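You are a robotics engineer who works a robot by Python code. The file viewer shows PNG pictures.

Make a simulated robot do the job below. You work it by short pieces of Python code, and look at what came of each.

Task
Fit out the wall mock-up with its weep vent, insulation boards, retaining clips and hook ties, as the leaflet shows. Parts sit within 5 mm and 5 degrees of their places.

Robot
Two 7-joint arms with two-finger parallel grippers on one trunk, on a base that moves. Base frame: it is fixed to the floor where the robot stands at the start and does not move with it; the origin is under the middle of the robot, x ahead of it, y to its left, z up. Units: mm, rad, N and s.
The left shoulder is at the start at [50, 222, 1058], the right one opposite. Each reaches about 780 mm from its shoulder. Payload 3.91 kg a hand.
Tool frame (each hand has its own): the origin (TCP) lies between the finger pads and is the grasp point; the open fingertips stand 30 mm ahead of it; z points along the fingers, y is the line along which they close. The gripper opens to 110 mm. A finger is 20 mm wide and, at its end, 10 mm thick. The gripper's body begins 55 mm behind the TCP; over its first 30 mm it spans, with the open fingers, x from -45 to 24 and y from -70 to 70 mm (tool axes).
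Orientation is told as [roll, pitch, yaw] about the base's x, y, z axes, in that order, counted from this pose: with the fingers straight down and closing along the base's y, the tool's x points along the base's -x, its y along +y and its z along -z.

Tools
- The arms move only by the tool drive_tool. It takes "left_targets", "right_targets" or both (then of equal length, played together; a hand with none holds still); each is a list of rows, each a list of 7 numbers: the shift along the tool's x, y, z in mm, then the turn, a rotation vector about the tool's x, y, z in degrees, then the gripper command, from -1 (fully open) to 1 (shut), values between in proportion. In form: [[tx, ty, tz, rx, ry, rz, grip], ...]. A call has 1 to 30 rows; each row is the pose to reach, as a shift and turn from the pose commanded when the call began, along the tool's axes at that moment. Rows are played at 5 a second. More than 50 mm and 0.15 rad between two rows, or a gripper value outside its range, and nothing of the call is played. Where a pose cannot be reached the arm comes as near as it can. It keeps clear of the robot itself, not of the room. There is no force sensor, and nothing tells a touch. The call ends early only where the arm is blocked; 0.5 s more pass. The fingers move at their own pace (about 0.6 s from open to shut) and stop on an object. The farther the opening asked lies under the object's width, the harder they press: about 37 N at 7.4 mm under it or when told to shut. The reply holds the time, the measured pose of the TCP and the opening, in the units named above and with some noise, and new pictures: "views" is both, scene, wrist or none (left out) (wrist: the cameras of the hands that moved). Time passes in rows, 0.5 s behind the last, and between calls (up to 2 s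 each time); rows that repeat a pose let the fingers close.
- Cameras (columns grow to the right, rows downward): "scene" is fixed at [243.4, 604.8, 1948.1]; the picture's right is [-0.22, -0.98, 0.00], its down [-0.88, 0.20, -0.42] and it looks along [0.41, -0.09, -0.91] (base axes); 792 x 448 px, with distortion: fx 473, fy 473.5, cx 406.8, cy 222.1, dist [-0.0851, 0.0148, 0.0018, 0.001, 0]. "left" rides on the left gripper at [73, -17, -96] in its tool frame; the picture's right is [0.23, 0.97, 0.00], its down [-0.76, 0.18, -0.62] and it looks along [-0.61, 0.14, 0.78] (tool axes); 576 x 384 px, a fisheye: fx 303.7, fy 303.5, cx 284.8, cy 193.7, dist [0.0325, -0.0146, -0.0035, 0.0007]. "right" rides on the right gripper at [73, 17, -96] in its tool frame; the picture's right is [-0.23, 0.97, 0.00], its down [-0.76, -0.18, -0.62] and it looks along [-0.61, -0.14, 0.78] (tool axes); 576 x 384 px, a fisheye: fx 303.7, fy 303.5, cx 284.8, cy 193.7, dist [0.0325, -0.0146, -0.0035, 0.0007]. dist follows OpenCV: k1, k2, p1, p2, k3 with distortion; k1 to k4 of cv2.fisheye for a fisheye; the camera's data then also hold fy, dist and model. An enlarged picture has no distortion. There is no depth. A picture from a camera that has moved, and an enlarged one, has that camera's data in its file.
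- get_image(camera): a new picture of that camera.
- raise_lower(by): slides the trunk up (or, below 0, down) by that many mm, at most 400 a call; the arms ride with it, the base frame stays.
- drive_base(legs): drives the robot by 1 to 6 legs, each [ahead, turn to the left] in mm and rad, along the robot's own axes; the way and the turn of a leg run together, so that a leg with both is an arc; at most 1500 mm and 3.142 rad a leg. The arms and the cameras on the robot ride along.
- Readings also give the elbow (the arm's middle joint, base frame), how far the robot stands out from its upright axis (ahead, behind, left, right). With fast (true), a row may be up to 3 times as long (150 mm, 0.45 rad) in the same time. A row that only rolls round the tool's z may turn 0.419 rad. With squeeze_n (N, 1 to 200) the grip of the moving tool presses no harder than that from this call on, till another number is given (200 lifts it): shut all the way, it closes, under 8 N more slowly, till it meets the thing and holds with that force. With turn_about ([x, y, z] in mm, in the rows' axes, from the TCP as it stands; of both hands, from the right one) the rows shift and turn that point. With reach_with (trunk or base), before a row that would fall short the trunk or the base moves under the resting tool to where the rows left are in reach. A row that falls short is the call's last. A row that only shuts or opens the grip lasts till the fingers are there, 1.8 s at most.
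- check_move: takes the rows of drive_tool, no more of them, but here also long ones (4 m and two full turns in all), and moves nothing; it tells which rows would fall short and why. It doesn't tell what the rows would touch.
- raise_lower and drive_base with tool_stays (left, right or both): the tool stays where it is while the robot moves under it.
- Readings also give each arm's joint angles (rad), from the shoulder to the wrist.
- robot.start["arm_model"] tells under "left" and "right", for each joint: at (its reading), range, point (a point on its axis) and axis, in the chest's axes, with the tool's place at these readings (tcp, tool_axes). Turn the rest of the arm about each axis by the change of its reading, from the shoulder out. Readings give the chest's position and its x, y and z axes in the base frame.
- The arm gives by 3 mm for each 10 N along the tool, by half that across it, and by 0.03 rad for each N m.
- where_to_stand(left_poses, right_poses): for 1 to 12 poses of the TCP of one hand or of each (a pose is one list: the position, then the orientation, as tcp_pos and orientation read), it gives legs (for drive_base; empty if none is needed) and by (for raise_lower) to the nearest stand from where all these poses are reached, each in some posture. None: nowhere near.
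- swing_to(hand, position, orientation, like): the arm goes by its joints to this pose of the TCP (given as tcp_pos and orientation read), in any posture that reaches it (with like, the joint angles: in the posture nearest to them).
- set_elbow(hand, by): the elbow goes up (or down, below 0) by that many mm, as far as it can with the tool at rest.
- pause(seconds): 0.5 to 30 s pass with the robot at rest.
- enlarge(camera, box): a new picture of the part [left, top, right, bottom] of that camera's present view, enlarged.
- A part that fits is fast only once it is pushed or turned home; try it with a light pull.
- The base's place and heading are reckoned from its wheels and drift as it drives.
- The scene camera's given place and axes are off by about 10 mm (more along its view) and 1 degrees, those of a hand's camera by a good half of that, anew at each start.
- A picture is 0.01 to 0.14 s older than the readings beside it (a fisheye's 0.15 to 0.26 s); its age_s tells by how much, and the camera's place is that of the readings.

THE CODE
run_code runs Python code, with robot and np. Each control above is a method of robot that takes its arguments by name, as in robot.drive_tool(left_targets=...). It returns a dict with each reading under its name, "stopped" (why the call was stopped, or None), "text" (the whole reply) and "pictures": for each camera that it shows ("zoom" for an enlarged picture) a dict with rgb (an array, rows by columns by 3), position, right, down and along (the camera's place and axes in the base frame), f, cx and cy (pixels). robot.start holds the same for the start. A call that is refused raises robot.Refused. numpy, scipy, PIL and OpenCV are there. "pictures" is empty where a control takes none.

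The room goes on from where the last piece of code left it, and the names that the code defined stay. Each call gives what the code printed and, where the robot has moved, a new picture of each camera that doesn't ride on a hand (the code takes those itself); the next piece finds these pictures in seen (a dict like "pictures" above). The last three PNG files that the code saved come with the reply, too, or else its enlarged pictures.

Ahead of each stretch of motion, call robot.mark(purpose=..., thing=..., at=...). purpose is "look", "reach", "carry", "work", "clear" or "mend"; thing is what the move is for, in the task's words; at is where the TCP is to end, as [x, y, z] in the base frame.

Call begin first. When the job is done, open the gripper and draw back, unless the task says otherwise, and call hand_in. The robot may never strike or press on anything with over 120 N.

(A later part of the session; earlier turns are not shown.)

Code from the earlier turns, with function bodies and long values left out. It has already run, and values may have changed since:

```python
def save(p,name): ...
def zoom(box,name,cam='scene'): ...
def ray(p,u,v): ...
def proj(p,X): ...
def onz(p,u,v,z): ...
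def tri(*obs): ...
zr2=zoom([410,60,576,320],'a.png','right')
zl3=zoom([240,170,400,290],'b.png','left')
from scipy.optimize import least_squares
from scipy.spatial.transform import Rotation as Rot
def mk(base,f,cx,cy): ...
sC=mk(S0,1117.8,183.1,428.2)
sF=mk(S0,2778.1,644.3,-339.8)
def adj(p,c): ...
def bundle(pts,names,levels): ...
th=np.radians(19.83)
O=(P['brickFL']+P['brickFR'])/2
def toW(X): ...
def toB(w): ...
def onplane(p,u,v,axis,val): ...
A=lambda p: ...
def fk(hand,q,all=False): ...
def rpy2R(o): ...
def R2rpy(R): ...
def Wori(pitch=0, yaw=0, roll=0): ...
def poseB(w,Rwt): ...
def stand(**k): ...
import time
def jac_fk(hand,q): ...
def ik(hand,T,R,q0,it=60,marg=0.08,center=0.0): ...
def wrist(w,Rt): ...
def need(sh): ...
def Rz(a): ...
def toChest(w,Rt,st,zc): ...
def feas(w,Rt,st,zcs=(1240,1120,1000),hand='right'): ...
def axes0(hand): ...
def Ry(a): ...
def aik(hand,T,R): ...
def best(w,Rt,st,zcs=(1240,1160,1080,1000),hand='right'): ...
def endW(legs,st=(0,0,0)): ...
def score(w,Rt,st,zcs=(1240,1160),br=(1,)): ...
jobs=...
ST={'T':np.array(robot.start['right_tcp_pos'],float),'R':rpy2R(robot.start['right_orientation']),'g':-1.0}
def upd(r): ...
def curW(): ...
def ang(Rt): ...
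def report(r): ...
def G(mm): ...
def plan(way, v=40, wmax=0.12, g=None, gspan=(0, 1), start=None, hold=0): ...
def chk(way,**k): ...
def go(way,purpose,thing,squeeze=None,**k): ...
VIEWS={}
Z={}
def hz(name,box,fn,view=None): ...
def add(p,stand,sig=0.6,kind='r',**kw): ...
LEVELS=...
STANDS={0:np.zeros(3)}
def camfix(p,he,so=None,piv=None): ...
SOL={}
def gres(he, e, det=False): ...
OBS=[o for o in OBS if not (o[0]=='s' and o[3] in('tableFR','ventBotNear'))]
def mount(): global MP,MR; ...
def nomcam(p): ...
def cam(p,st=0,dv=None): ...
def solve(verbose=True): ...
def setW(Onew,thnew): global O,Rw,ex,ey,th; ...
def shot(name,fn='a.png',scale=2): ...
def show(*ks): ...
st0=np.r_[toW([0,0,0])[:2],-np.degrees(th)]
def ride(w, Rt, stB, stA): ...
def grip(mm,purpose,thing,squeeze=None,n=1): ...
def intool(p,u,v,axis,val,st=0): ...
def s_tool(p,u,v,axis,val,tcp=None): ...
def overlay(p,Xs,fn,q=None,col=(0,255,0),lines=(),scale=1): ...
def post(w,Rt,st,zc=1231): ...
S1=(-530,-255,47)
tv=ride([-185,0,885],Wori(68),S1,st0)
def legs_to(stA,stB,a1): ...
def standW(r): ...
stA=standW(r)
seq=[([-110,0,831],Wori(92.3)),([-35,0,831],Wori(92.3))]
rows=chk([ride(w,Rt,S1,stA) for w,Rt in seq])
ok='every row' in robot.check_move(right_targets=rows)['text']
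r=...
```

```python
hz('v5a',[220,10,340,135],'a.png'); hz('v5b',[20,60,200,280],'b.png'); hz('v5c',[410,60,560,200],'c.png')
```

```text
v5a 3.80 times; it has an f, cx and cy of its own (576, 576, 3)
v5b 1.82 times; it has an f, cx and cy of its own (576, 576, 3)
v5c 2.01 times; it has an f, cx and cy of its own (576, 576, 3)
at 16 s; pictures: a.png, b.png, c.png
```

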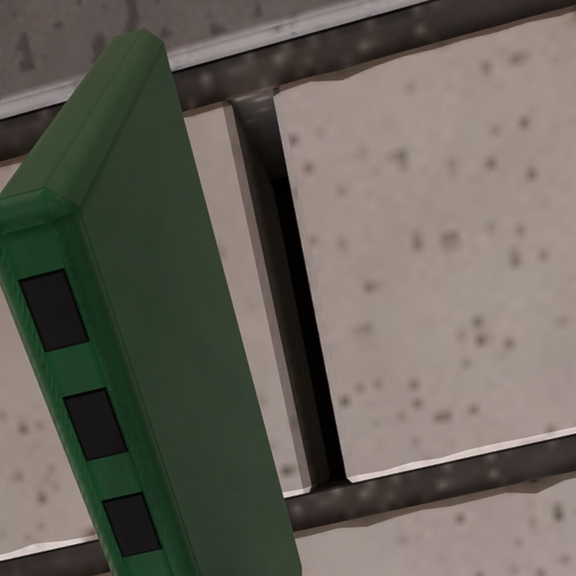

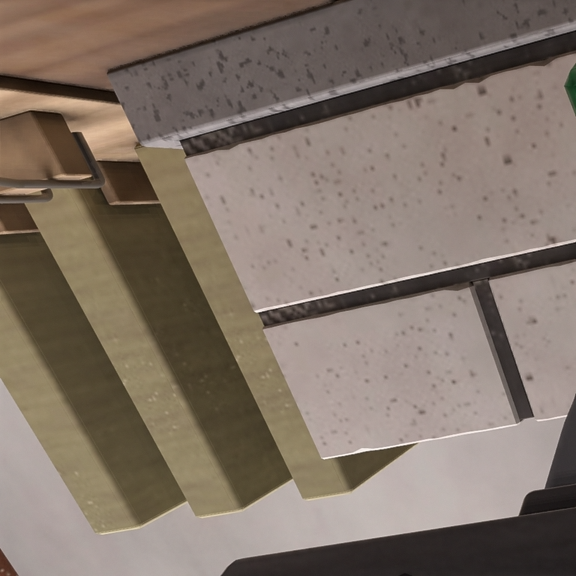

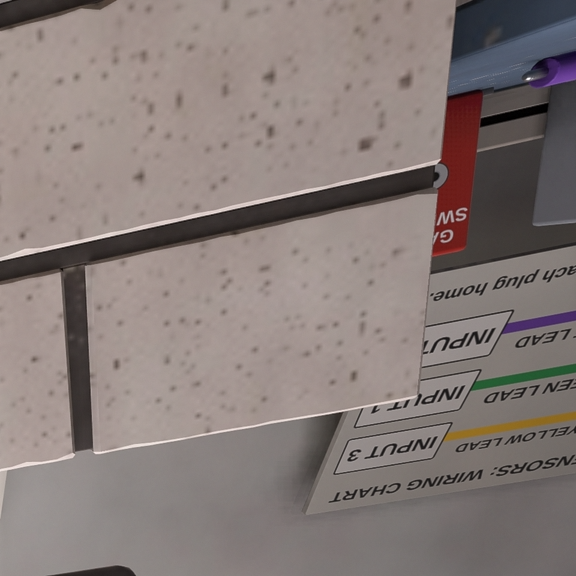

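```python
sv2=zoom([340,300,440,400],'a.png'); sj1=zoom([255,290,335,360],'b.png'); sj2=zoom([375,205,475,285],'c.png')
```

```text
a.png 4.39 times; it has an f, cx and cy of its own 2075.6 471.0 -342.1
b.png 6.23 times; it has an f, cx and cy of its own 2949.1 1101.4 -424.2
c.png 5.58 times; it has an f, cx and cy of its own 2640.6 294.0 95.5
at 16 s; pictures: a.png, b.png, c.png
```

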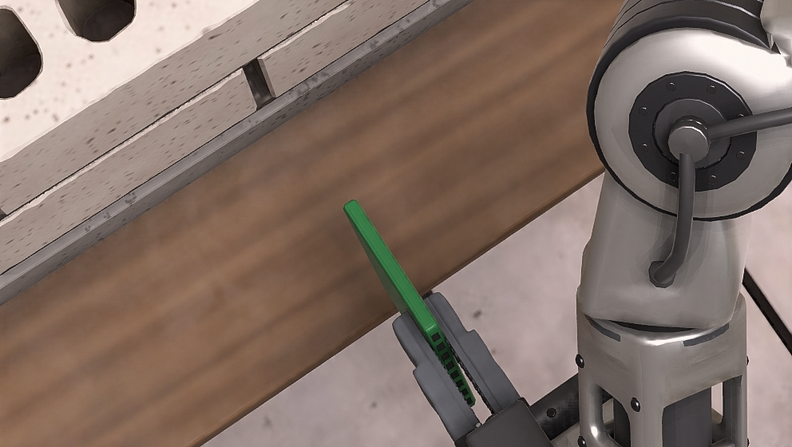

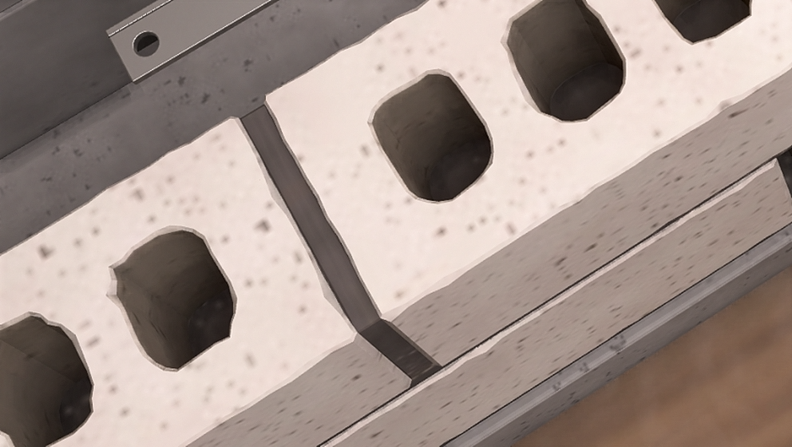

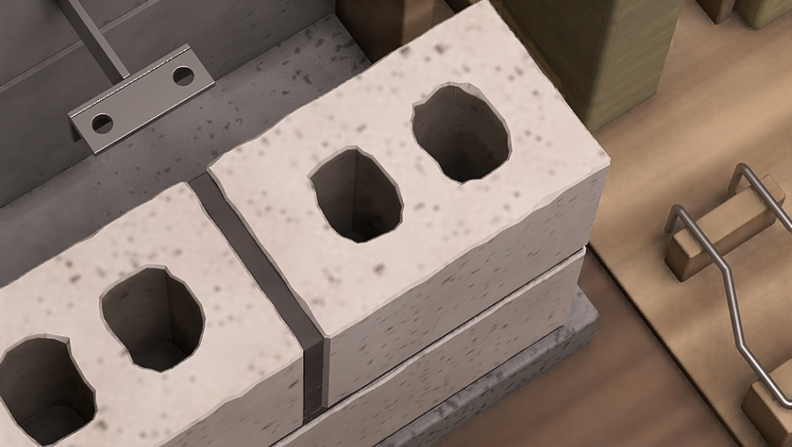

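```python
x_,y_,h_=r['robot x, y, heading']; STANDS[1]=np.array([x_,y_,0.])
add('v5b',1,sig=0.8,brickFR=(323,458),b1FR=(304,499),b1FL=(351,491),b2FR=(199,517),b2FL=(243,511),b3FR=(98,533),b3FL=(139,527),plinthFR=(139,145),jRr=(520,423),jRl=(536,419),tie1L=(98,183),lowFR=(256,313))
add('v5c',1,sig=0.8,brickFL=(417,398),jLr=(73,454),jLl=(94,451))
add(sj1,0,kind='s',sig=0.8,jLl=(356,334),jLr=(383,316))
add(sj2,0,kind='s',sig=0.8,jRl=(303,350),jRr=(329,337),lowFR=(586,248))
add(sC,0,kind='s',sig=1.0,b2FR=(461,246),b2FL=(424,269),b3FR=(543,197),b3FL=(508,221))
add('v5a',1,sig=0.5,oBL=(274,94),oTL=(349,481),oBR=(223,103),oTR=(303,490))
add(sF,0,kind='s',sig=0.8,oTL=(339,210),oBL=(359,264),oTR=(366,195),oBR=(384,247))
add(zr2,0,sig=1.0,lowFR=(309,229)); add(zl3,0,kind='l',sig=1.0,lowFR=(79,342))
LEVELS[0]+=['jLl','jLr','jRl','jRr']; LEVELS[1]+=['b2FR','b2FL','b3FR','b3FL']
solve()
show('brickFR','jRr','jRl','jLr','jLl','brickFL','lowFR','plinthFR','oBL','oBR','oTL','oTR','b1FR','b1FL','b2FR','b2FL','b3FR','b3FL','tableFR')
```

```text
cost 134.7 n 126 scene [-12.18  -0.81  10.04  -0.02   0.25  -0.64] left [-4.89  3.03  1.97 -0.35 -0.23 -0.05] hand [ 8.51 -3.01 -4.56 -0.36  0.61  0.17] sd [0.34 0.55 0.94 0.14 0.12 0.08] stands {1: array([-1.07, -2.04,  0.58])}
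worst [('s', None, 'tie1L', 2.3), ('l', None, 'tie1L', 1.7), ('r', 'r0', 'tie1L', 1.9), ('r', 'r0', 'b1BR', 2.2), ('r', 'r0', 'b1BL', 3.0), ('r', 'r0', 'plinthFR', 2.1), ('r', 'v1', 'tie1L', 2.0), ('r', 'v5', 'tie1L', 72.6)]
brickFR [   0.35 -293.92  960.6 ] [1.41 1.37 0.83]
jRr [  -0.35 -154.11  960.51] [1.69 1.74 0.88]
jRl [   0.62 -143.    960.32] [1.7  1.75 0.88]
jLr [ -0.33 149.23 960.09] [2.34 2.62 0.92]
jLl [ -0.68 159.28 960.16] [2.36 2.65 0.91]
brickFL [ -1.52 300.93 960.57] [2.75 3.14 0.9 ]
lowFR [   0.49 -294.46  861.53] [1.37 1.28 0.97]
plinthFR [  -5.5  -311.35  759.39] [1.5  1.29 1.29]
oBL [ -1.88   8.12 770.91] [2.08 2.2  1.14]
oBR [ -1.19  -4.25 769.79] [2.05 2.16 1.14]
oTL [ -0.68   7.63 860.28] [1.99 2.16 0.89]
oTR [ -1.29  -4.42 860.  ] [1.96 2.13 0.89]
b1FR [  87.27 -417.08 1025.34] [1.65 1.26 0.97]
b1FL [  86.4  -370.37 1025.24] [1.59 1.31 0.95]
b2FR [  86.91 -525.32 1025.66] [1.8  1.39 1.02]
b2FL [  85.31 -477.69 1025.81] [1.77 1.37 1.02]
b3FR [  87.23 -633.91 1025.37] [1.94 1.53 1.03]
b3FL [  84.35 -584.99 1025.23] [1.87 1.46 1.03]
tableFR [-126.13 -713.18  718.15] [2.4  0.72 2.55]
at 16 s; pictures: none, as the robot has not moved
```

```python
OBS=[o for o in OBS if not (o[1].get('view')=='v5' and o[3]=='tie1L')]
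solve()
CUR=[1]
def frames():
    # wall frame in the world from the top course's front edge, then carried into the present odometry frame
    global Ow,thw,Rww
    X=SOL['X']; ks=['brickFR','jRr','jRl','jLr','jLl','brickFL']; Pp=np.array([X[k][:2] for k in ks]); c=Pp.mean(0)
    d=np.linalg.svd(Pp-c)[2][0]; d=d*np.sign(d[1]); thw=np.arctan2(-d[0],d[1]); Ow=np.r_[c,0]; Rww=Rz(np.degrees(thw))
    st=CUR[0]; so=SOL['so'].get(st,np.zeros(3)); piv=STANDS[st]
    setW(Rz(-so[2])@(Ow-piv-[so[0],so[1],0])+piv,thw-np.radians(so[2]))
def wW(X): return (np.array(X)-Ow)@Rww
def wB(w): return Ow+np.array(w,float)@Rww.T
def show(*ks):
    for k in ks: print(k,wW(SOL['X'][k]),SOL['sd'][k])
def onW(p,u,v,axis,val,st=None):
    if isinstance(p,str): p=Z[p]
    q=cam(p,CUR[0] if st is None else st) if 'tcp' in p else adj(p,SOL['cS'])
    o,d=ray(q,u,v); o=wW(o); d=d@Rww; return o+d*(val-o[axis])/d[axis]
frames(); print(Ow,np.degrees(thw),O,np.degrees(th))
show('brickFR','jRr','jRl','jLr','jLl','brickFL','oBL','oBR','oTL','oTR')
yj=np.mean([wW(SOL['X'][k])[1] for k in('oBL','oBR','oTL','oTR')]); print(yj)
report(r)
r=go([([-104,yj,832.5],Wori(92.3))],'carry','weep vent',v=22,wmax=0.09,hold=1)
p=shot('v6'); hz('v6a',[205,0,345,170],'b.png'); sv3=zoom([330,290,420,380],'c.png')
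```

```text
cost 42.5 n 125 scene [-10.32   0.94  11.01  -0.08   0.35  -0.66] left [-4.92  3.31  2.42 -0.36 -0.2  -0.07] hand [ 8.5  -3.06 -4.63 -0.38  0.62  0.18] sd [0.34 0.55 0.94 0.14 0.12 0.08] stands {1: array([-0.63, -1.4 ,  0.57])}
worst [('r', 'r0', 'tie1L', 2.9), ('r', 'r0', 'b1BR', 2.2), ('r', 'r0', 'b1BL', 3.0), ('r', 'r0', 'plinthFR', 2.2), ('r', 'v1', 'tie1L', 1.8)]
[521.96 655.3    0.  ] 19.94463787727073 [526.83 652.57   0.  ] 19.373568953750567
brickFR [  -0.17 -297.07  960.57] [1.41 1.37 0.83]
jRr [  -0.47 -157.22  960.51] [1.69 1.74 0.88]
jRl [   0.54 -146.1   960.32] [1.7  1.76 0.88]
jLr [  0.41 146.2  960.1 ] [2.34 2.62 0.92]
jLl [  0.09 156.25 960.17] [2.36 2.65 0.91]
brickFL [ -0.4  297.94 960.59] [2.76 3.14 0.9 ]
oBL [ -1.98   5.06 771.08] [2.07 2.2  1.14]
oBR [ -1.32  -7.29 769.96] [2.05 2.16 1.14]
oTL [ -0.56   4.56 860.29] [1.99 2.17 0.89]
oTR [ -1.21  -7.48 860.01] [1.96 2.13 0.89]
-1.2887392925569148
W [-189.05   -5.78  887.3 ] pitch,yaw,roll [67.84  0.05 -0.11] width 7.5 q [ 1.3  -0.12 -2.27  1.48 -2.38  1.97 -0.45] elbowW [-182.43 -136.79 1143.8 ] chest z 1231.6 stopped None
W [-103.12   -2.29  832.6 ] pitch,yaw,roll [  87.61  175.79 -175.9 ] width 7.5 q [ 1.   -0.22 -2.58  0.8  -2.6   1.88 -0.54] elbowW [-234.  -149.3 1061.5] chest z 1231.6 stopped None
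v6a 2.82 times; it has an f, cx and cy of its own (576, 576, 3)
c.png 4.89 times; it has an f, cx and cy of its own 2315.0 553.5 -332.5
at 18 s; pictures: scene, a.png, b.png, c.png
```

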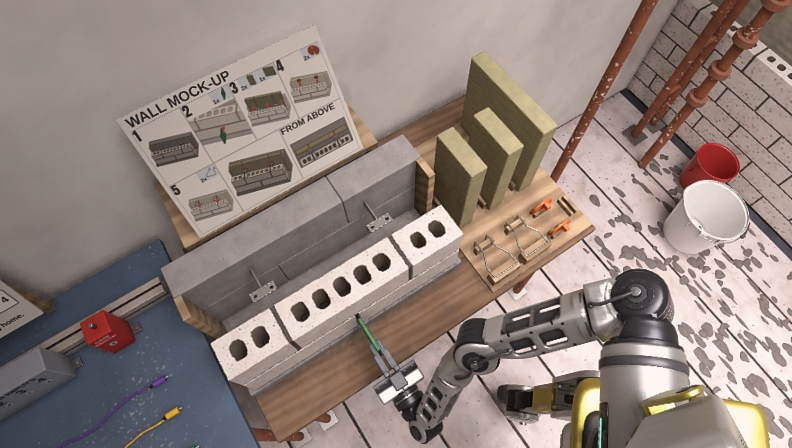

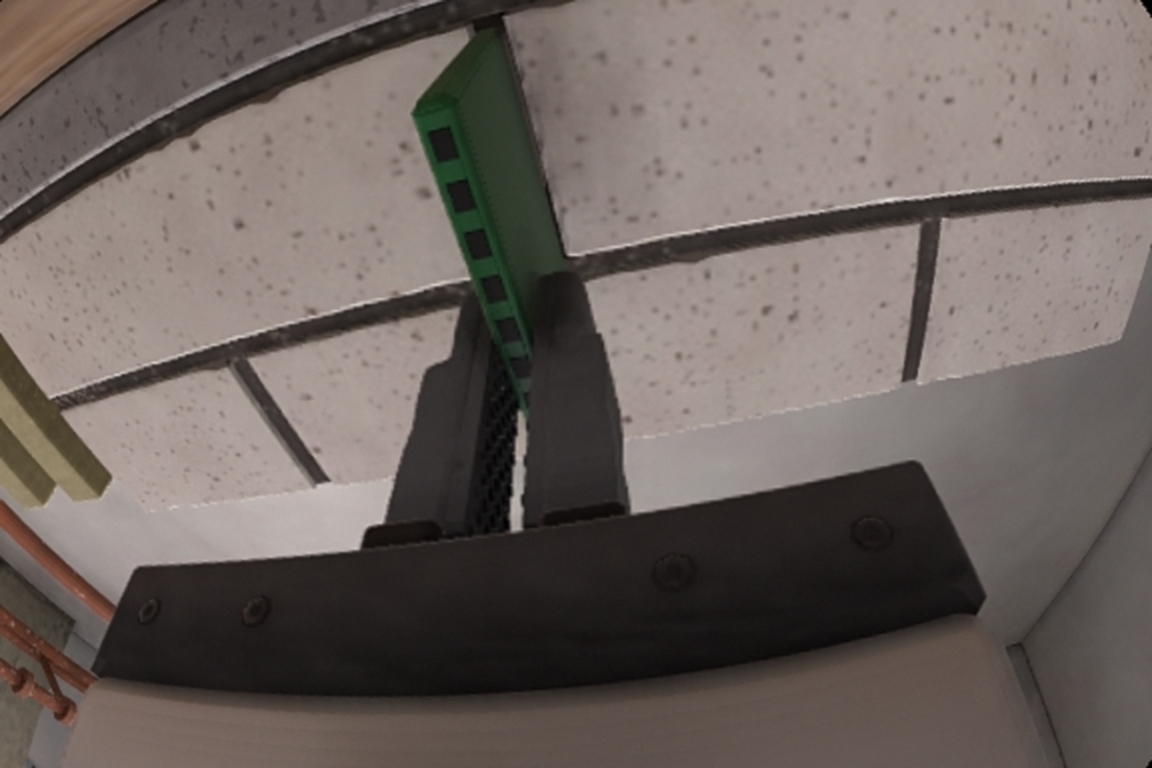

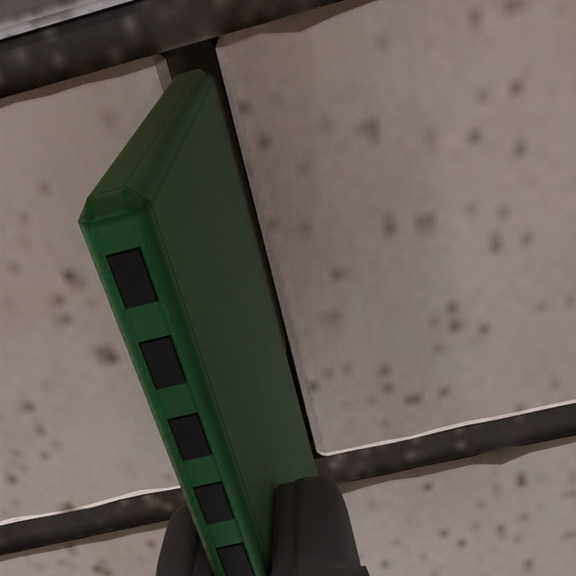

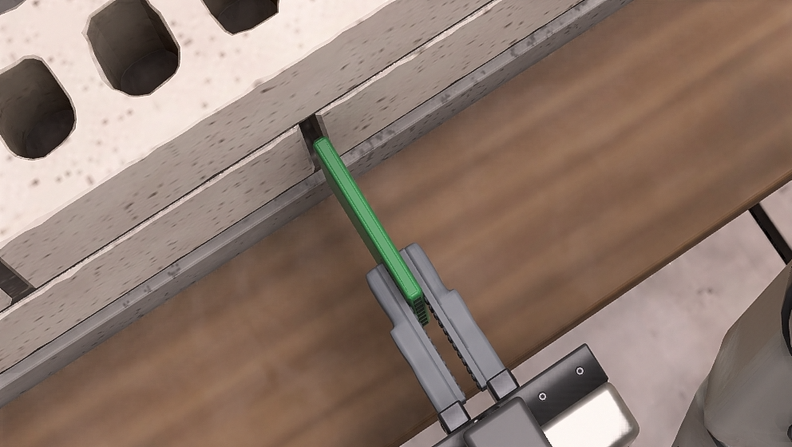

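```python
hz('v6b',[222,0,272,45],'a.png'); hz('v6c',[255,100,305,150],'b.png'); sv4=zoom([345,305,385,345],'c.png')
add('v6a',1,sig=0.4,oBL=(216,49),oTL=(318,455),oBR=(157,60))
add(VIEWS['v6'],1,sig=1.0,brickFR=(146/2-.25,513/2-.25),brickFL=(1122/2-.25,340/2-.25),jLr=(901/2-.25,382/2-.25),jLl=(917/2-.25,380/2-.25),jRl=(330/2-.25,481/2-.25),jRr=(314/2-.25,484/2-.25))
solve(); frames(); show('oBL','oBR','oTL','oTR'); report(r)
w,R=curW(); print(R.round(4))
print('scene vent top far/near',onW(sv3,320,141,2,858.5),onW(sv3,416,297,2,858.5),'joint',onW(sv3,299,123,2,860),onW(sv3,316,114,2,860),onW(sv3,322,115,2,860))
```

```text
v6b 7.08 times; it has an f, cx and cy of its own (576, 576, 3)
v6c 7.08 times; it has an f, cx and cy of its own (576, 576, 3)
c.png 11.03 times; it has an f, cx and cy of its own 5216.6 859.9 -915.1
cost 51.2 n 134 scene [-8.43  1.12 12.19 -0.08  0.44 -0.64] left [-4.67  3.26  2.54 -0.37 -0.18 -0.05] hand [ 8.41 -3.2  -4.34 -0.39  0.58  0.17] sd [0.31 0.54 0.89 0.14 0.11 0.07] stands {1: array([ 0.14, -1.13,  0.69])}
worst [('r', 'r0', 'tie1L', 2.9), ('r', 'r0', 'b1BR', 2.2), ('r', 'r0', 'b1BL', 3.1), ('r', 'r0', 'plinthFR', 2.2), ('r', 'v1', 'tie1L', 1.7), ('r', 'v6', 'brickFR', 1.9), ('r', 'v6', 'jRl', 2.0), ('r', 'v6', 'jRr', 1.6)]
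oBL [ -2.57   4.92 770.92] [1.99 1.99 0.77]
oBR [ -1.99  -6.98 770.04] [1.96 1.95 0.78]
oTL [ -0.72   4.42 859.87] [1.9  1.95 0.73]
oTR [ -1.43  -7.42 859.66] [1.93 1.95 0.8 ]
W [-103.45   -1.5   832.6 ] pitch,yaw,roll [  87.61  175.91 -175.9 ] width 7.5 q [ 1.   -0.22 -2.58  0.8  -2.6   1.88 -0.54] elbowW [-234.02 -148.78 1061.5 ] chest z 1231.6 stopped None
[[ 0.04 -0.    1.  ]
 [-0.    1.    0.  ]
 [-1.   -0.    0.04]]
scene vent top far/near [-12.29   0.01 858.5 ] [-99.56   0.31 858.5 ] joint [  0.33   4.03 860.  ] [ -0.41  -5.03 860.  ] [ -2.41  -7.19 860.  ]
at 18 s; pictures: a.png, b.png, c.png
```

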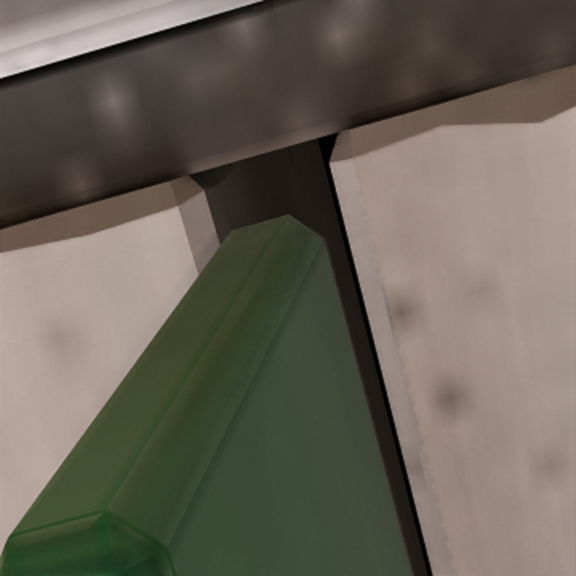

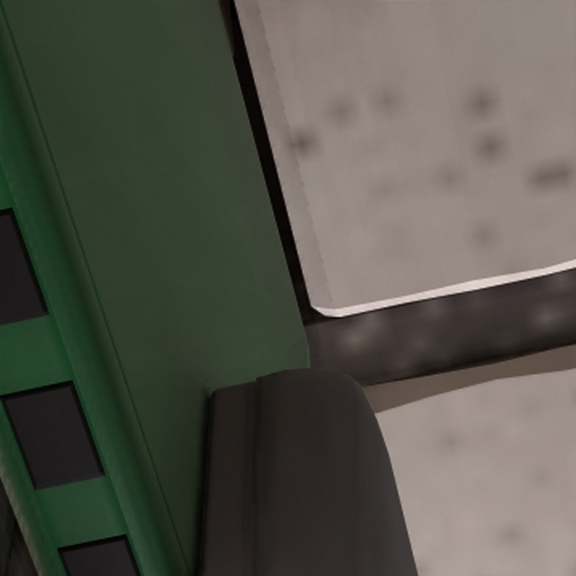

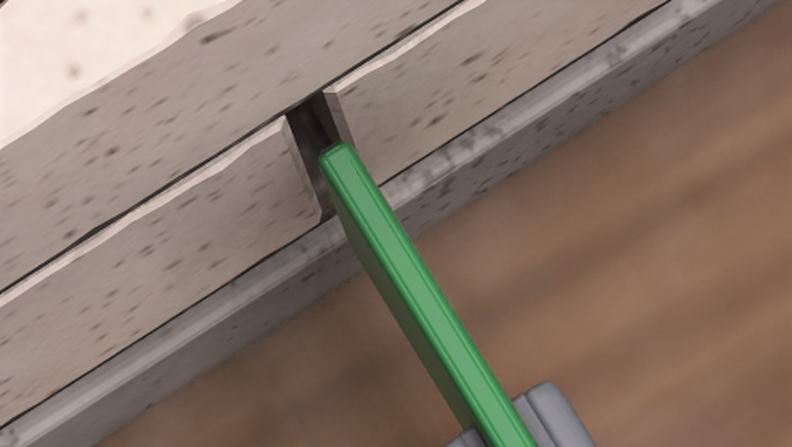

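```python
print('joint bottom R,L',onW('v6b',206,190,0,0),onW('v6b',331,163,0,0),'bed edge',onW('v6b',260,155,0,2))
print('joint top L',onW('v6c',312,308,0,0),'mid',onW('v6b',432,572,0,0))
for xx in (-14,-16,-18):
    print(xx,'vent bottom flat',onW('v6b',230,232,0,xx),onW('v6b',289,214,0,xx),'side',onW('v6b',326,238,0,xx),onW('v6b',413,572,0,xx),'top side',onW('v6c',310,355,0,xx))
print('near bottom',onW('v6b',10,537,0,-101),onW('v6b',106,513,0,-101))
print('scene joint',onW(sv4,285,115,2,860),onW(sv4,323,91,2,860),'vent',onW(sv4,319,158,2,857),onW(sv4,352,145,2,857),onW(sv4,484,440,2,857),onW(sv4,521,421,2,857))
```

```text
joint bottom R,L [  0.    -5.35 770.63] [  0.     4.48 771.11] bed edge [  2.    -0.88 769.6 ]
joint top L [  0.     4.13 859.42] mid [  0.     4.26 800.55]
-14 vent bottom flat [-14.    -2.36 772.12] [-14.     2.11 772.03] side [-14.     4.26 774.  ] [-14.     4.27 796.83] top side [-14.     4.29 856.79]
-16 vent bottom flat [-16.    -2.06 771.91] [-16.     2.36 771.82] side [-16.     4.48 773.77] [-16.     4.5  796.35] top side [-16.     4.52 855.66]
-18 vent bottom flat [-18.    -1.76 771.7 ] [-18.     2.61 771.61] side [-18.     4.71 773.54] [-18.     4.73 795.87] top side [-18.     4.75 854.53]
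near bottom [-101.     -1.65  770.94] [-101.      2.52  770.98]
scene joint [ -0.19   4.68 860.  ] [ -0.2   -4.73 860.  ] vent [-11.32   3.24 857.  ] [-12.79  -4.06 857.  ] [-80.81   4.89 857.  ] [-81.73  -3.59 857.  ]
at 18 s; pictures: none, as the robot has not moved
```

```python
def rel(d,purpose,thing,**k):
    w,R=curW(); return go([(w+np.array(d,float),R)],purpose,thing,**k)
r=rel([25,-0.5,-0.3],'carry','weep vent',v=7)
p=shot('v7'); sv4=zoom([345,305,385,345],'b.png')
```

```text
W [-80.37  -1.52 831.  ] pitch,yaw,roll [  87.72  176.54 -176.53] width 7.5 q [ 1.01 -0.19 -2.58  0.78 -2.62  1.83 -0.55] elbowW [-224.3  -156.73 1063.5 ] chest z 1231.6 stopped None
b.png 11.03 times; it has an f, cx and cy of its own 5216.6 859.9 -915.1
at 20 s; pictures: scene, a.png, b.png
```

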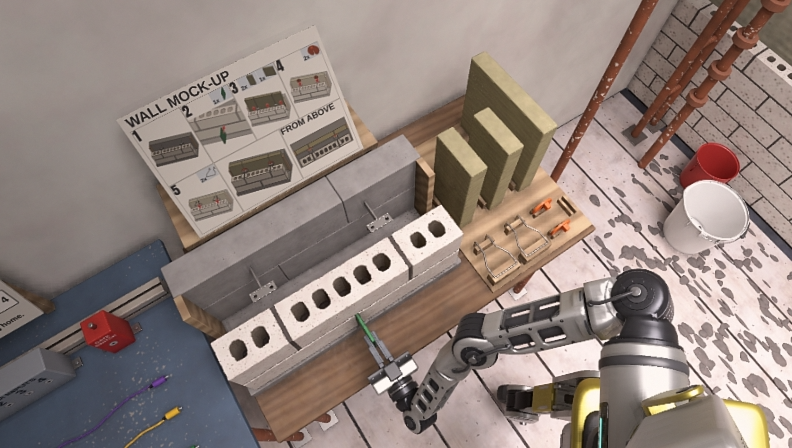

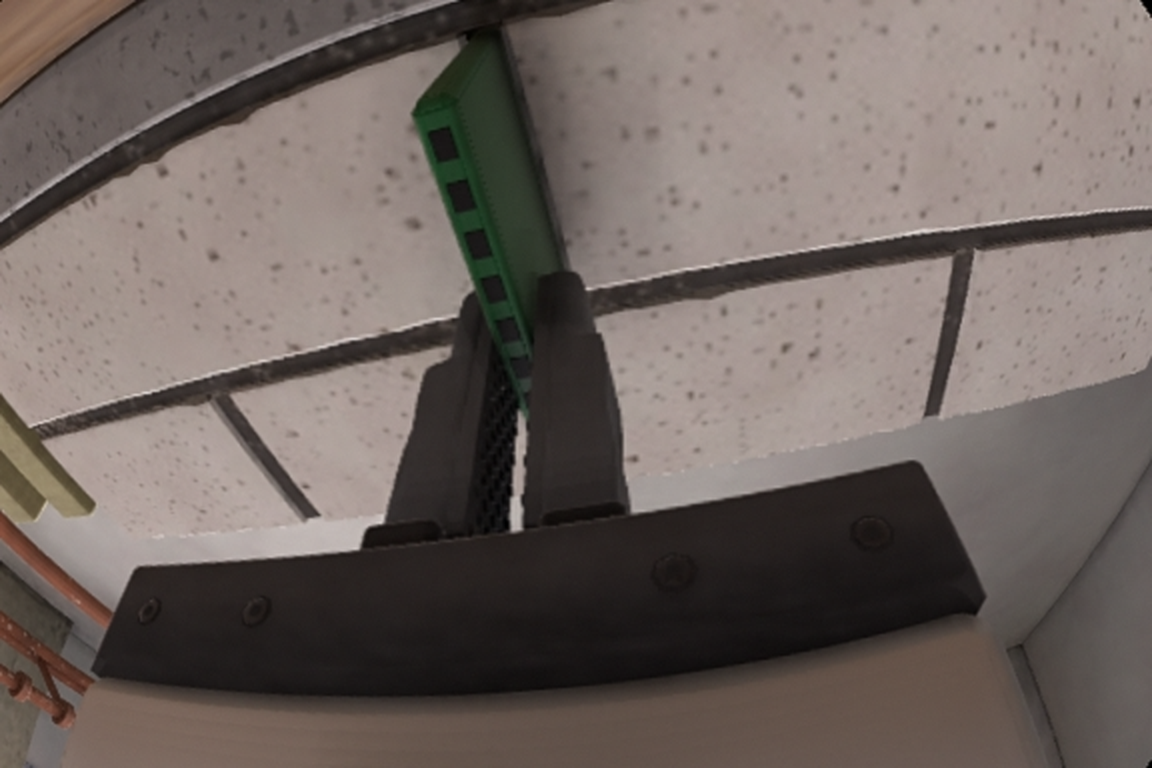

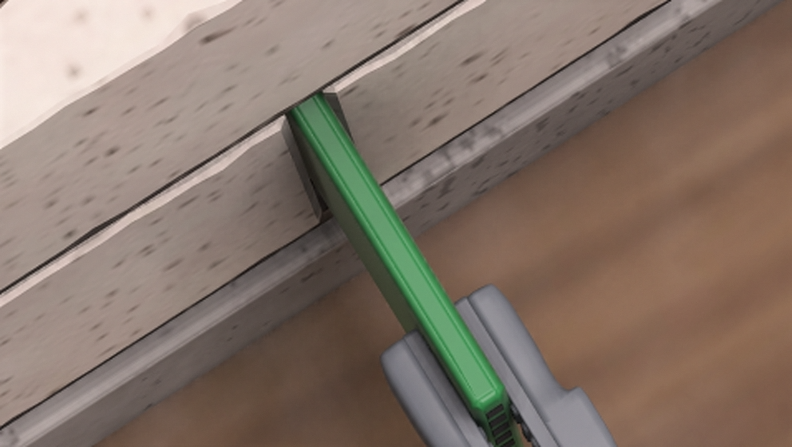

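```python
r=rel([44,0,0.3],'carry','weep vent',v=10)
p=shot('v8'); sv4=zoom([345,305,395,355],'b.png')
```

```text
W [-35.27  -1.28 831.  ] pitch,yaw,roll [  87.72  177.74 -177.73] width 7.5 q [ 1.01 -0.13 -2.58  0.7  -2.65  1.72 -0.57] elbowW [-209.17 -164.35 1062.8 ] chest z 1231.6 stopped None
b.png 8.82 times; it has an f, cx and cy of its own 4169.5 722.7 -731.5
at 21 s; pictures: scene, a.png, b.png
```

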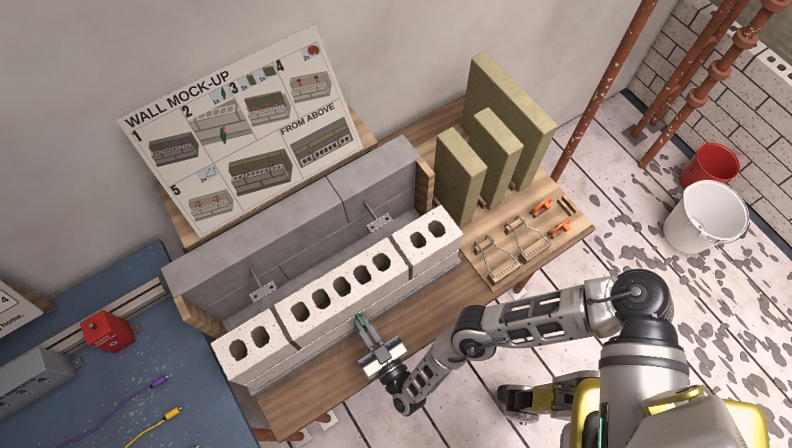

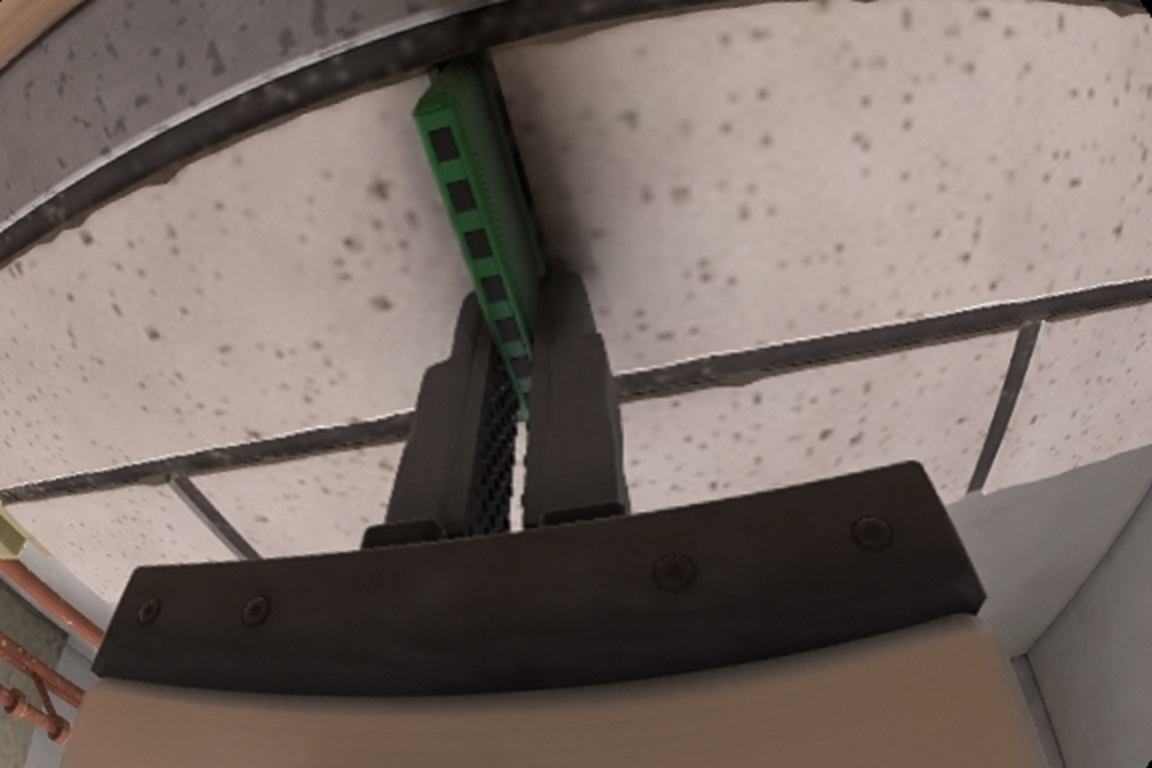

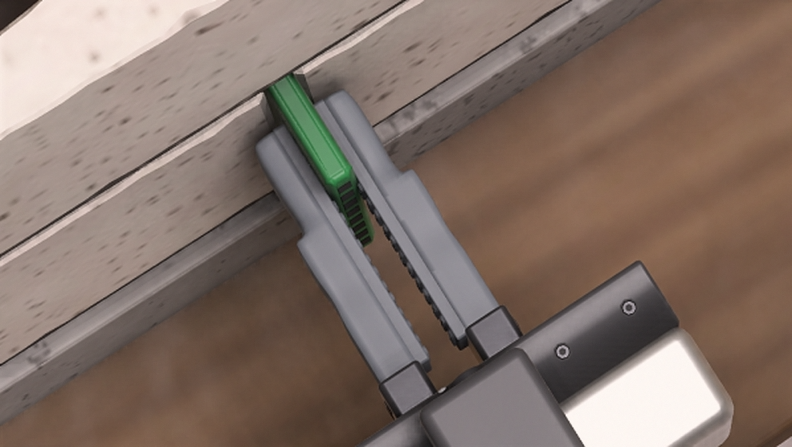

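```python
r=grip(22,'clear','weep vent')
r=rel([-37,0,-1],'clear','weep vent',v=18)
r=grip(0,'work','weep vent')
p=shot('v9',None); sv4=zoom([345,305,395,355],'a.png')
print(onW(sv4,345,180,2,857))
w,R=curW()
r=rel([-31.5-w[0],0,0],'work','weep vent',v=9,hold=1)
p=shot('v10','b.png'); sv5=zoom([345,305,395,355],'c.png')
```

```text
W [-34.95  -1.6  831.  ] pitch,yaw,roll [  87.72  177.74 -177.73] width 22.2 q [ 1.01 -0.13 -2.58  0.7  -2.65  1.72 -0.57] elbowW [-209.9  -164.63 1061.  ] chest z 1231.6 stopped None
W [-70.54  -1.88 831.3 ] pitch,yaw,roll [  87.72  178.08 -177.96] width 22.2 q [ 1.01 -0.17 -2.57  0.77 -2.64  1.81 -0.55] elbowW [-218.35 -158.5  1059.8 ] chest z 1231.6 stopped None
W [-70.66  -1.94 831.2 ] pitch,yaw,roll [  87.72  178.03 -177.85] width 0.0 q [ 1.01 -0.17 -2.57  0.77 -2.64  1.81 -0.55] elbowW [-218.35 -158.5  1059.8 ] chest z 1231.6 stopped None
a.png 8.82 times; it has an f, cx and cy of its own 4169.5 722.7 -731.5
[-31.55  -1.48 857.  ]
W [-32.25  -0.84 831.4 ] pitch,yaw,roll [  87.72  177.34 -177.1 ] width 0.0 q [ 1.01 -0.13 -2.58  0.69 -2.66  1.71 -0.57] elbowW [-210.33 -166.17 1062.3 ] chest z 1231.6 stopped None
c.png 8.82 times; it has an f, cx and cy of its own 4169.5 722.7 -731.5
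at 25 s; pictures: scene, a.png, b.png, c.png
```

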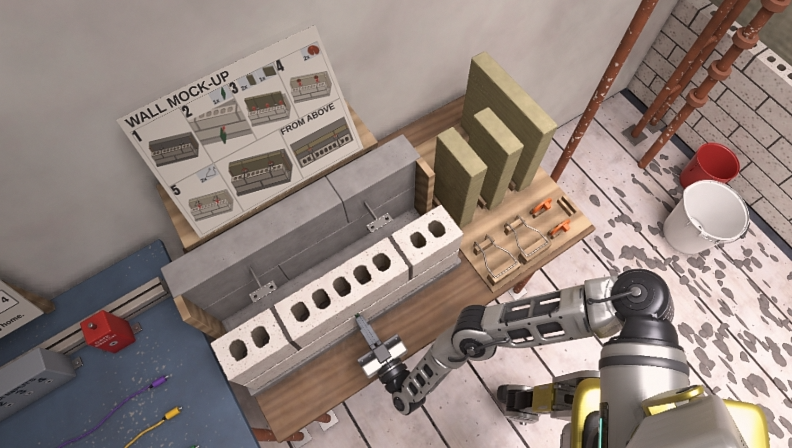

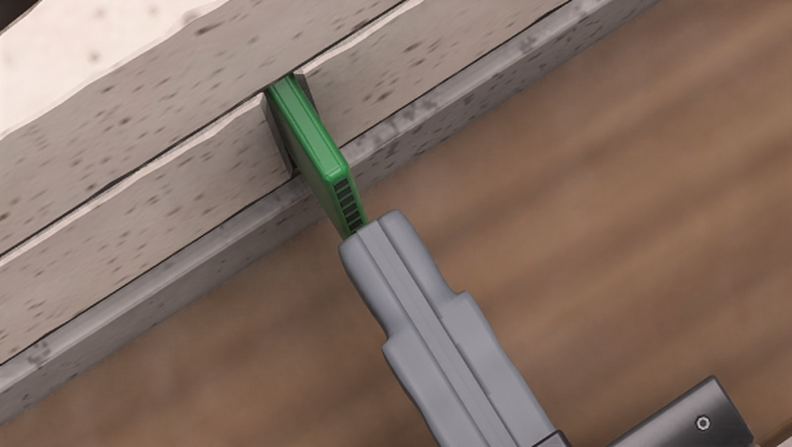

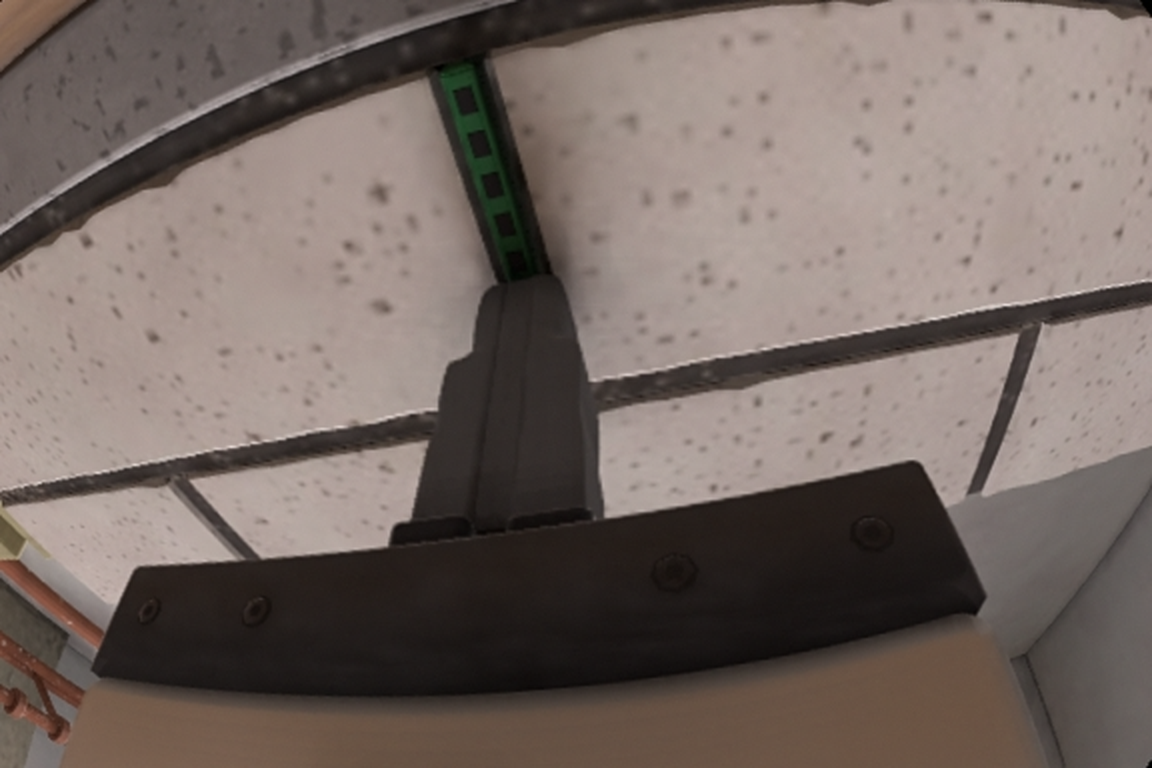

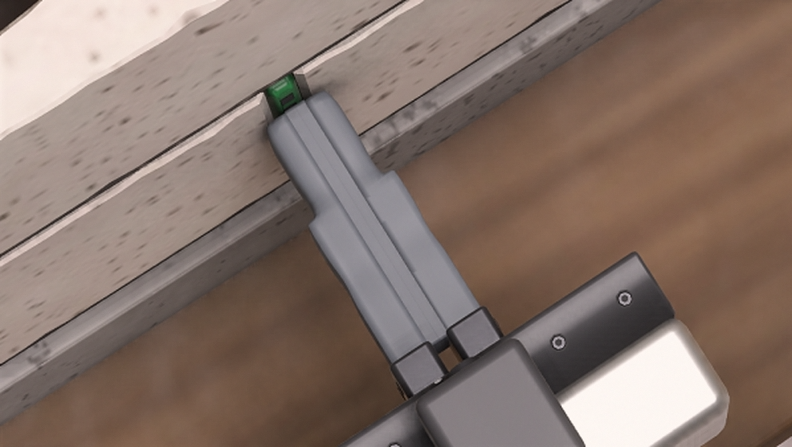

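```python
print('vent top near',onW(sv5,283,84,2,857),'brick edge',onW(sv5,262,95,2,860),onW(sv5,308,76,2,860))
J2={'bL':[([153,-394,1015],0),([100,-394,1260],0),([150,223,1268],90),([174,223,1268],90),([174,223,1048],90)],
'bR':[([153,-501,1015],0),([110,-501,1260],0),([174,-223,1268],90),([174,-223,1048],90)],
'bC':[([229,-609,1015],0),([229,-609,1060],0),([130,-530,1260],20),([174,0,1268],90),([174,0,1048],90)],
'cR':[([-90,-603,803],0),([125,-150,1050],0),([125,-150,995],0)],'cL':[([-10,-603,803],0),([125,150,1050],0),([125,150,995],0)],
'tR':[([-60,-506,795],0),([50,-150,1030],0),([50,-150,990],0)],'tL':[([-60,-396,795],0),([50,150,1030],0),([50,150,990],0)]}
t0=time.time(); res=[]
for x in (-350,-375,-400,-430):
 for y in (-70,-100,-130,-160,-200):
  for h in (15,25,35,45,55,65,75):
    st=(x,y,h); res.append((st,{k:min(score(w,Wori(0,yw),st,zcs=(1232,)) for w,yw in v) for k,v in J2.items()}))
for keys in (['bL'],['bL','bR','bC'],['bR','bC','cR','cL','tR','tL'],['cR','cL','tR','tL'],list(J2)):
    print(keys)
    for st,sc in sorted(res,key=lambda r:-min(r[1][k] for k in keys))[:5]: print('  ',st,{k:int(100*v) for k,v in sc.items()})
print(time.time()-t0)
```

```text
vent top near [ -0.5   -0.95 857.  ] brick edge [ -0.75   5.38 860.  ] [ -3.09  -7.48 860.  ]
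['bL']
   (-400, -130, 75) {'bL': 35, 'bR': -16, 'bC': -100, 'cR': 29, 'cL': 38, 'tR': 1, 'tL': 53}
   (-375, -130, 75) {'bL': 34, 'bR': -14, 'bC': -100, 'cR': 20, 'cL': 37, 'tR': -7, 'tL': 51}
   (-375, -160, 75) {'bL': 33, 'bR': 8, 'bC': -14, 'cR': 20, 'cL': 43, 'tR': -7, 'tL': 49}
   (-430, -70, 65) {'bL': 32, 'bR': -5, 'bC': -100, 'cR': 38, 'cL': 23, 'tR': 15, 'tL': 21}
   (-350, -160, 75) {'bL': 29, 'bR': 6, 'bC': -13, 'cR': 10, 'cL': 45, 'tR': -100, 'tL': 47}
['bL', 'bR', 'bC']
   (-350, -160, 65) {'bL': 20, 'bR': 31, 'bC': 23, 'cR': 14, 'cL': 53, 'tR': -100, 'tL': 37}
   (-375, -100, 55) {'bL': 15, 'bR': 38, 'bC': 18, 'cR': 27, 'cL': 60, 'tR': 0, 'tL': 39}
   (-350, -130, 65) {'bL': 17, 'bR': 30, 'bC': 13, 'cR': 13, 'cL': 48, 'tR': -100, 'tL': 45}
   (-350, -200, 75) {'bL': 27, 'bR': 26, 'bC': 12, 'cR': 13, 'cL': 51, 'tR': -100, 'tL': 37}
   (-350, -100, 55) {'bL': 8, 'bR': 34, 'bC': 16, 'cR': 17, 'cL': 59, 'tR': -100, 'tL': 20}
['bR', 'bC', 'cR', 'cL', 'tR', 'tL']
   (-400, -130, 35) {'bL': -100, 'bR': 26, 'bC': 26, 'cR': 53, 'cL': 40, 'tR': 35, 'tL': 28}
   (-375, -100, 25) {'bL': -100, 'bR': 26, 'bC': 29, 'cR': 48, 'cL': 31, 'tR': 33, 'tL': 30}
   (-430, -160, 45) {'bL': -100, 'bR': 37, 'bC': 25, 'cR': 50, 'cL': 37, 'tR': 37, 'tL': 31}
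   (-430, -200, 55) {'bL': -100, 'bR': 39, 'bC': 25, 'cR': 33, 'cL': 46, 'tR': 31, 'tL': 25}
   (-350, -100, 25) {'bL': -100, 'bR': 24, 'bC': 22, 'cR': 48, 'cL': 35, 'tR': 27, 'tL': 24}
['cR', 'cL', 'tR', 'tL']
   (-430, -70, 35) {'bL': -100, 'bR': 40, 'bC': -100, 'cR': 50, 'cL': 46, 'tR': 38, 'tL': 37}
   (-430, -100, 35) {'bL': -100, 'bR': 37, 'bC': -100, 'cR': 51, 'cL': 43, 'tR': 40, 'tL': 34}
   (-430, -130, 45) {'bL': -100, 'bR': 40, 'bC': -100, 'cR': 47, 'cL': 57, 'tR': 32, 'tL': 34}
   (-400, -70, 25) {'bL': -100, 'bR': 25, 'bC': -100, 'cR': 44, 'cL': 41, 'tR': 38, 'tL': 32}
   (-375, -70, 25) {'bL': -100, 'bR': 21, 'bC': -100, 'cR': 48, 'cL': 43, 'tR': 32, 'tL': 31}
['bL', 'bR', 'bC', 'cR', 'cL', 'tR', 'tL']
   (-375, -100, 55) {'bL': 15, 'bR': 38, 'bC': 18, 'cR': 27, 'cL': 60, 'tR': 0, 'tL': 39}
   (-350, -70, 45) {'bL': 14, 'bR': 27, 'bC': 7, 'cR': 25, 'cL': 54, 'tR': -2, 'tL': 44}
   (-375, -200, 75) {'bL': 3, 'bR': 26, 'bC': 11, 'cR': 22, 'cL': 48, 'tR': -4, 'tL': 39}
   (-375, -130, 65) {'bL': 23, 'bR': 28, 'bC': 4, 'cR': 22, 'cL': 49, 'tR': -5, 'tL': 31}
   (-350, -130, 55) {'bL': 0, 'bR': 28, 'bC': 13, 'cR': 20, 'cL': 52, 'tR': -6, 'tL': 36}
4.956281661987305
at 25 s; pictures: none, as the robot has not moved
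```

```python
stA=standW(r); print(stA); S2=(-388,-125,70)
wayA=[([-85,0,850],Wori(82)),([-90,-90,1000],Wori(45)),([-40,-300,1135],Wori(0,-5))]
chk(wayA,g=G(80),gspan=(0.3,0.9))
print(ride(*wayA[-1],stA,S2)[0])
def chk_long(way,**k):
    w0,r0=curW(); rows=[list(map(float,np.r_[r0.T@(np.array(p,float)-w0),np.degrees(Rot.from_matrix(r0.T@R).as_rotvec()),ST['g']])) for p,R in way]
    r_=robot.check_move(right_targets=rows); print(r_['text'])
seq=[([153,-394,1100],Wori(0)),([153,-394,1015],Wori(0)),([140,-394,1150],Wori(0)),([100,-394,1268],Wori(0,5)),([110,-150,1268],Wori(0,50)),([130,100,1268],Wori(0,90)),([150,223,1268],Wori(0,90)),([174,223,1268],Wori(0,90)),([174,223,1150],Wori(0,90)),([174,223,1048],Wori(0,90))]
chk_long(wayA+[ride(w,R,S2,stA) for w,R in seq])
for w,R in seq: print(w,post(w,R,S2))
```

```text
[-533.23 -260.89   46.87]
16 rows: every row is in reach
[  80.93   32.82 1135.  ]
right hand would fall short: row 4, 5, 6, 7, 8, 9, 10, 11, 12, 13 (row 4: joint 2, 6 at its end (1 is at the shoulder); short by 131.0 mm and 0.105 rad; another posture of the arm reaches the last pose; with reach_with the robot looks for a place from which the rows are in reach)
[153, -394, 1100] (0.67, array([2.3, 0.9, 1.2, 1.8, 1.2, 1.3, 1.7]), array([ 179., -463.,  119.]), array([ -68., -600.,   59.]), 27)
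[153, -394, 1015] (0.72, array([2. , 1. , 1.5, 1.8, 1.4, 1.3, 1.6]), array([ 182., -483.,   58.]), array([ -68., -600.,  -26.]), 30)
[140, -394, 1150] (0.59, array([2.4, 0.8, 1. , 1.8, 1.1, 1.4, 1.7]), array([ 177., -448.,  147.]), array([ -72., -588.,  109.]), 25)
[100, -394, 1268] (0.39, array([2.6, 0.6, 0.7, 1.7, 0.8, 1.6, 1.6]), array([ 163., -405.,  207.]), array([ -86., -551.,  227.]), 20)
[110, -150, 1268] (0.35, array([ 2.2, -0.1,  1.1,  2. ,  0.8,  1.7,  1.4]), array([ 282., -224.,  188.]), array([ 147., -477.,  227.]), 23)
[130, 100, 1268] (0.27, array([ 2.7, -0.1,  2.3,  1.5,  0.4,  1.4,  1.9]), array([ 196., -197.,  259.]), array([ 389., -410.,  227.]), 22)
[150, 223, 1268] (0.34, array([ 2.3, -0.1,  2.2,  0.9,  0.7,  1.6,  2.1]), array([ 277., -221.,  194.]), array([ 511., -387.,  227.]), 26)
[174, 223, 1268] (0.34, array([2.3, 0. , 2.2, 0.8, 0.7, 1.7, 2.1]), array([ 285., -246.,  182.]), array([ 519., -409.,  227.]), 30)
[174, 223, 1150] (0.33, array([ 2.1, -0.1,  2.2,  1.1,  0.8,  1.4,  2. ]), array([ 308., -216.,  149.]), array([ 519., -409.,  109.]), 29)
[174, 223, 1048] (0.32, array([ 2. , -0.1,  2.2,  1.2,  0.9,  1.2,  1.9]), array([ 329., -215.,  104.]), array([ 519., -409.,    7.]), 32)
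at 25 s; pictures: scene
```

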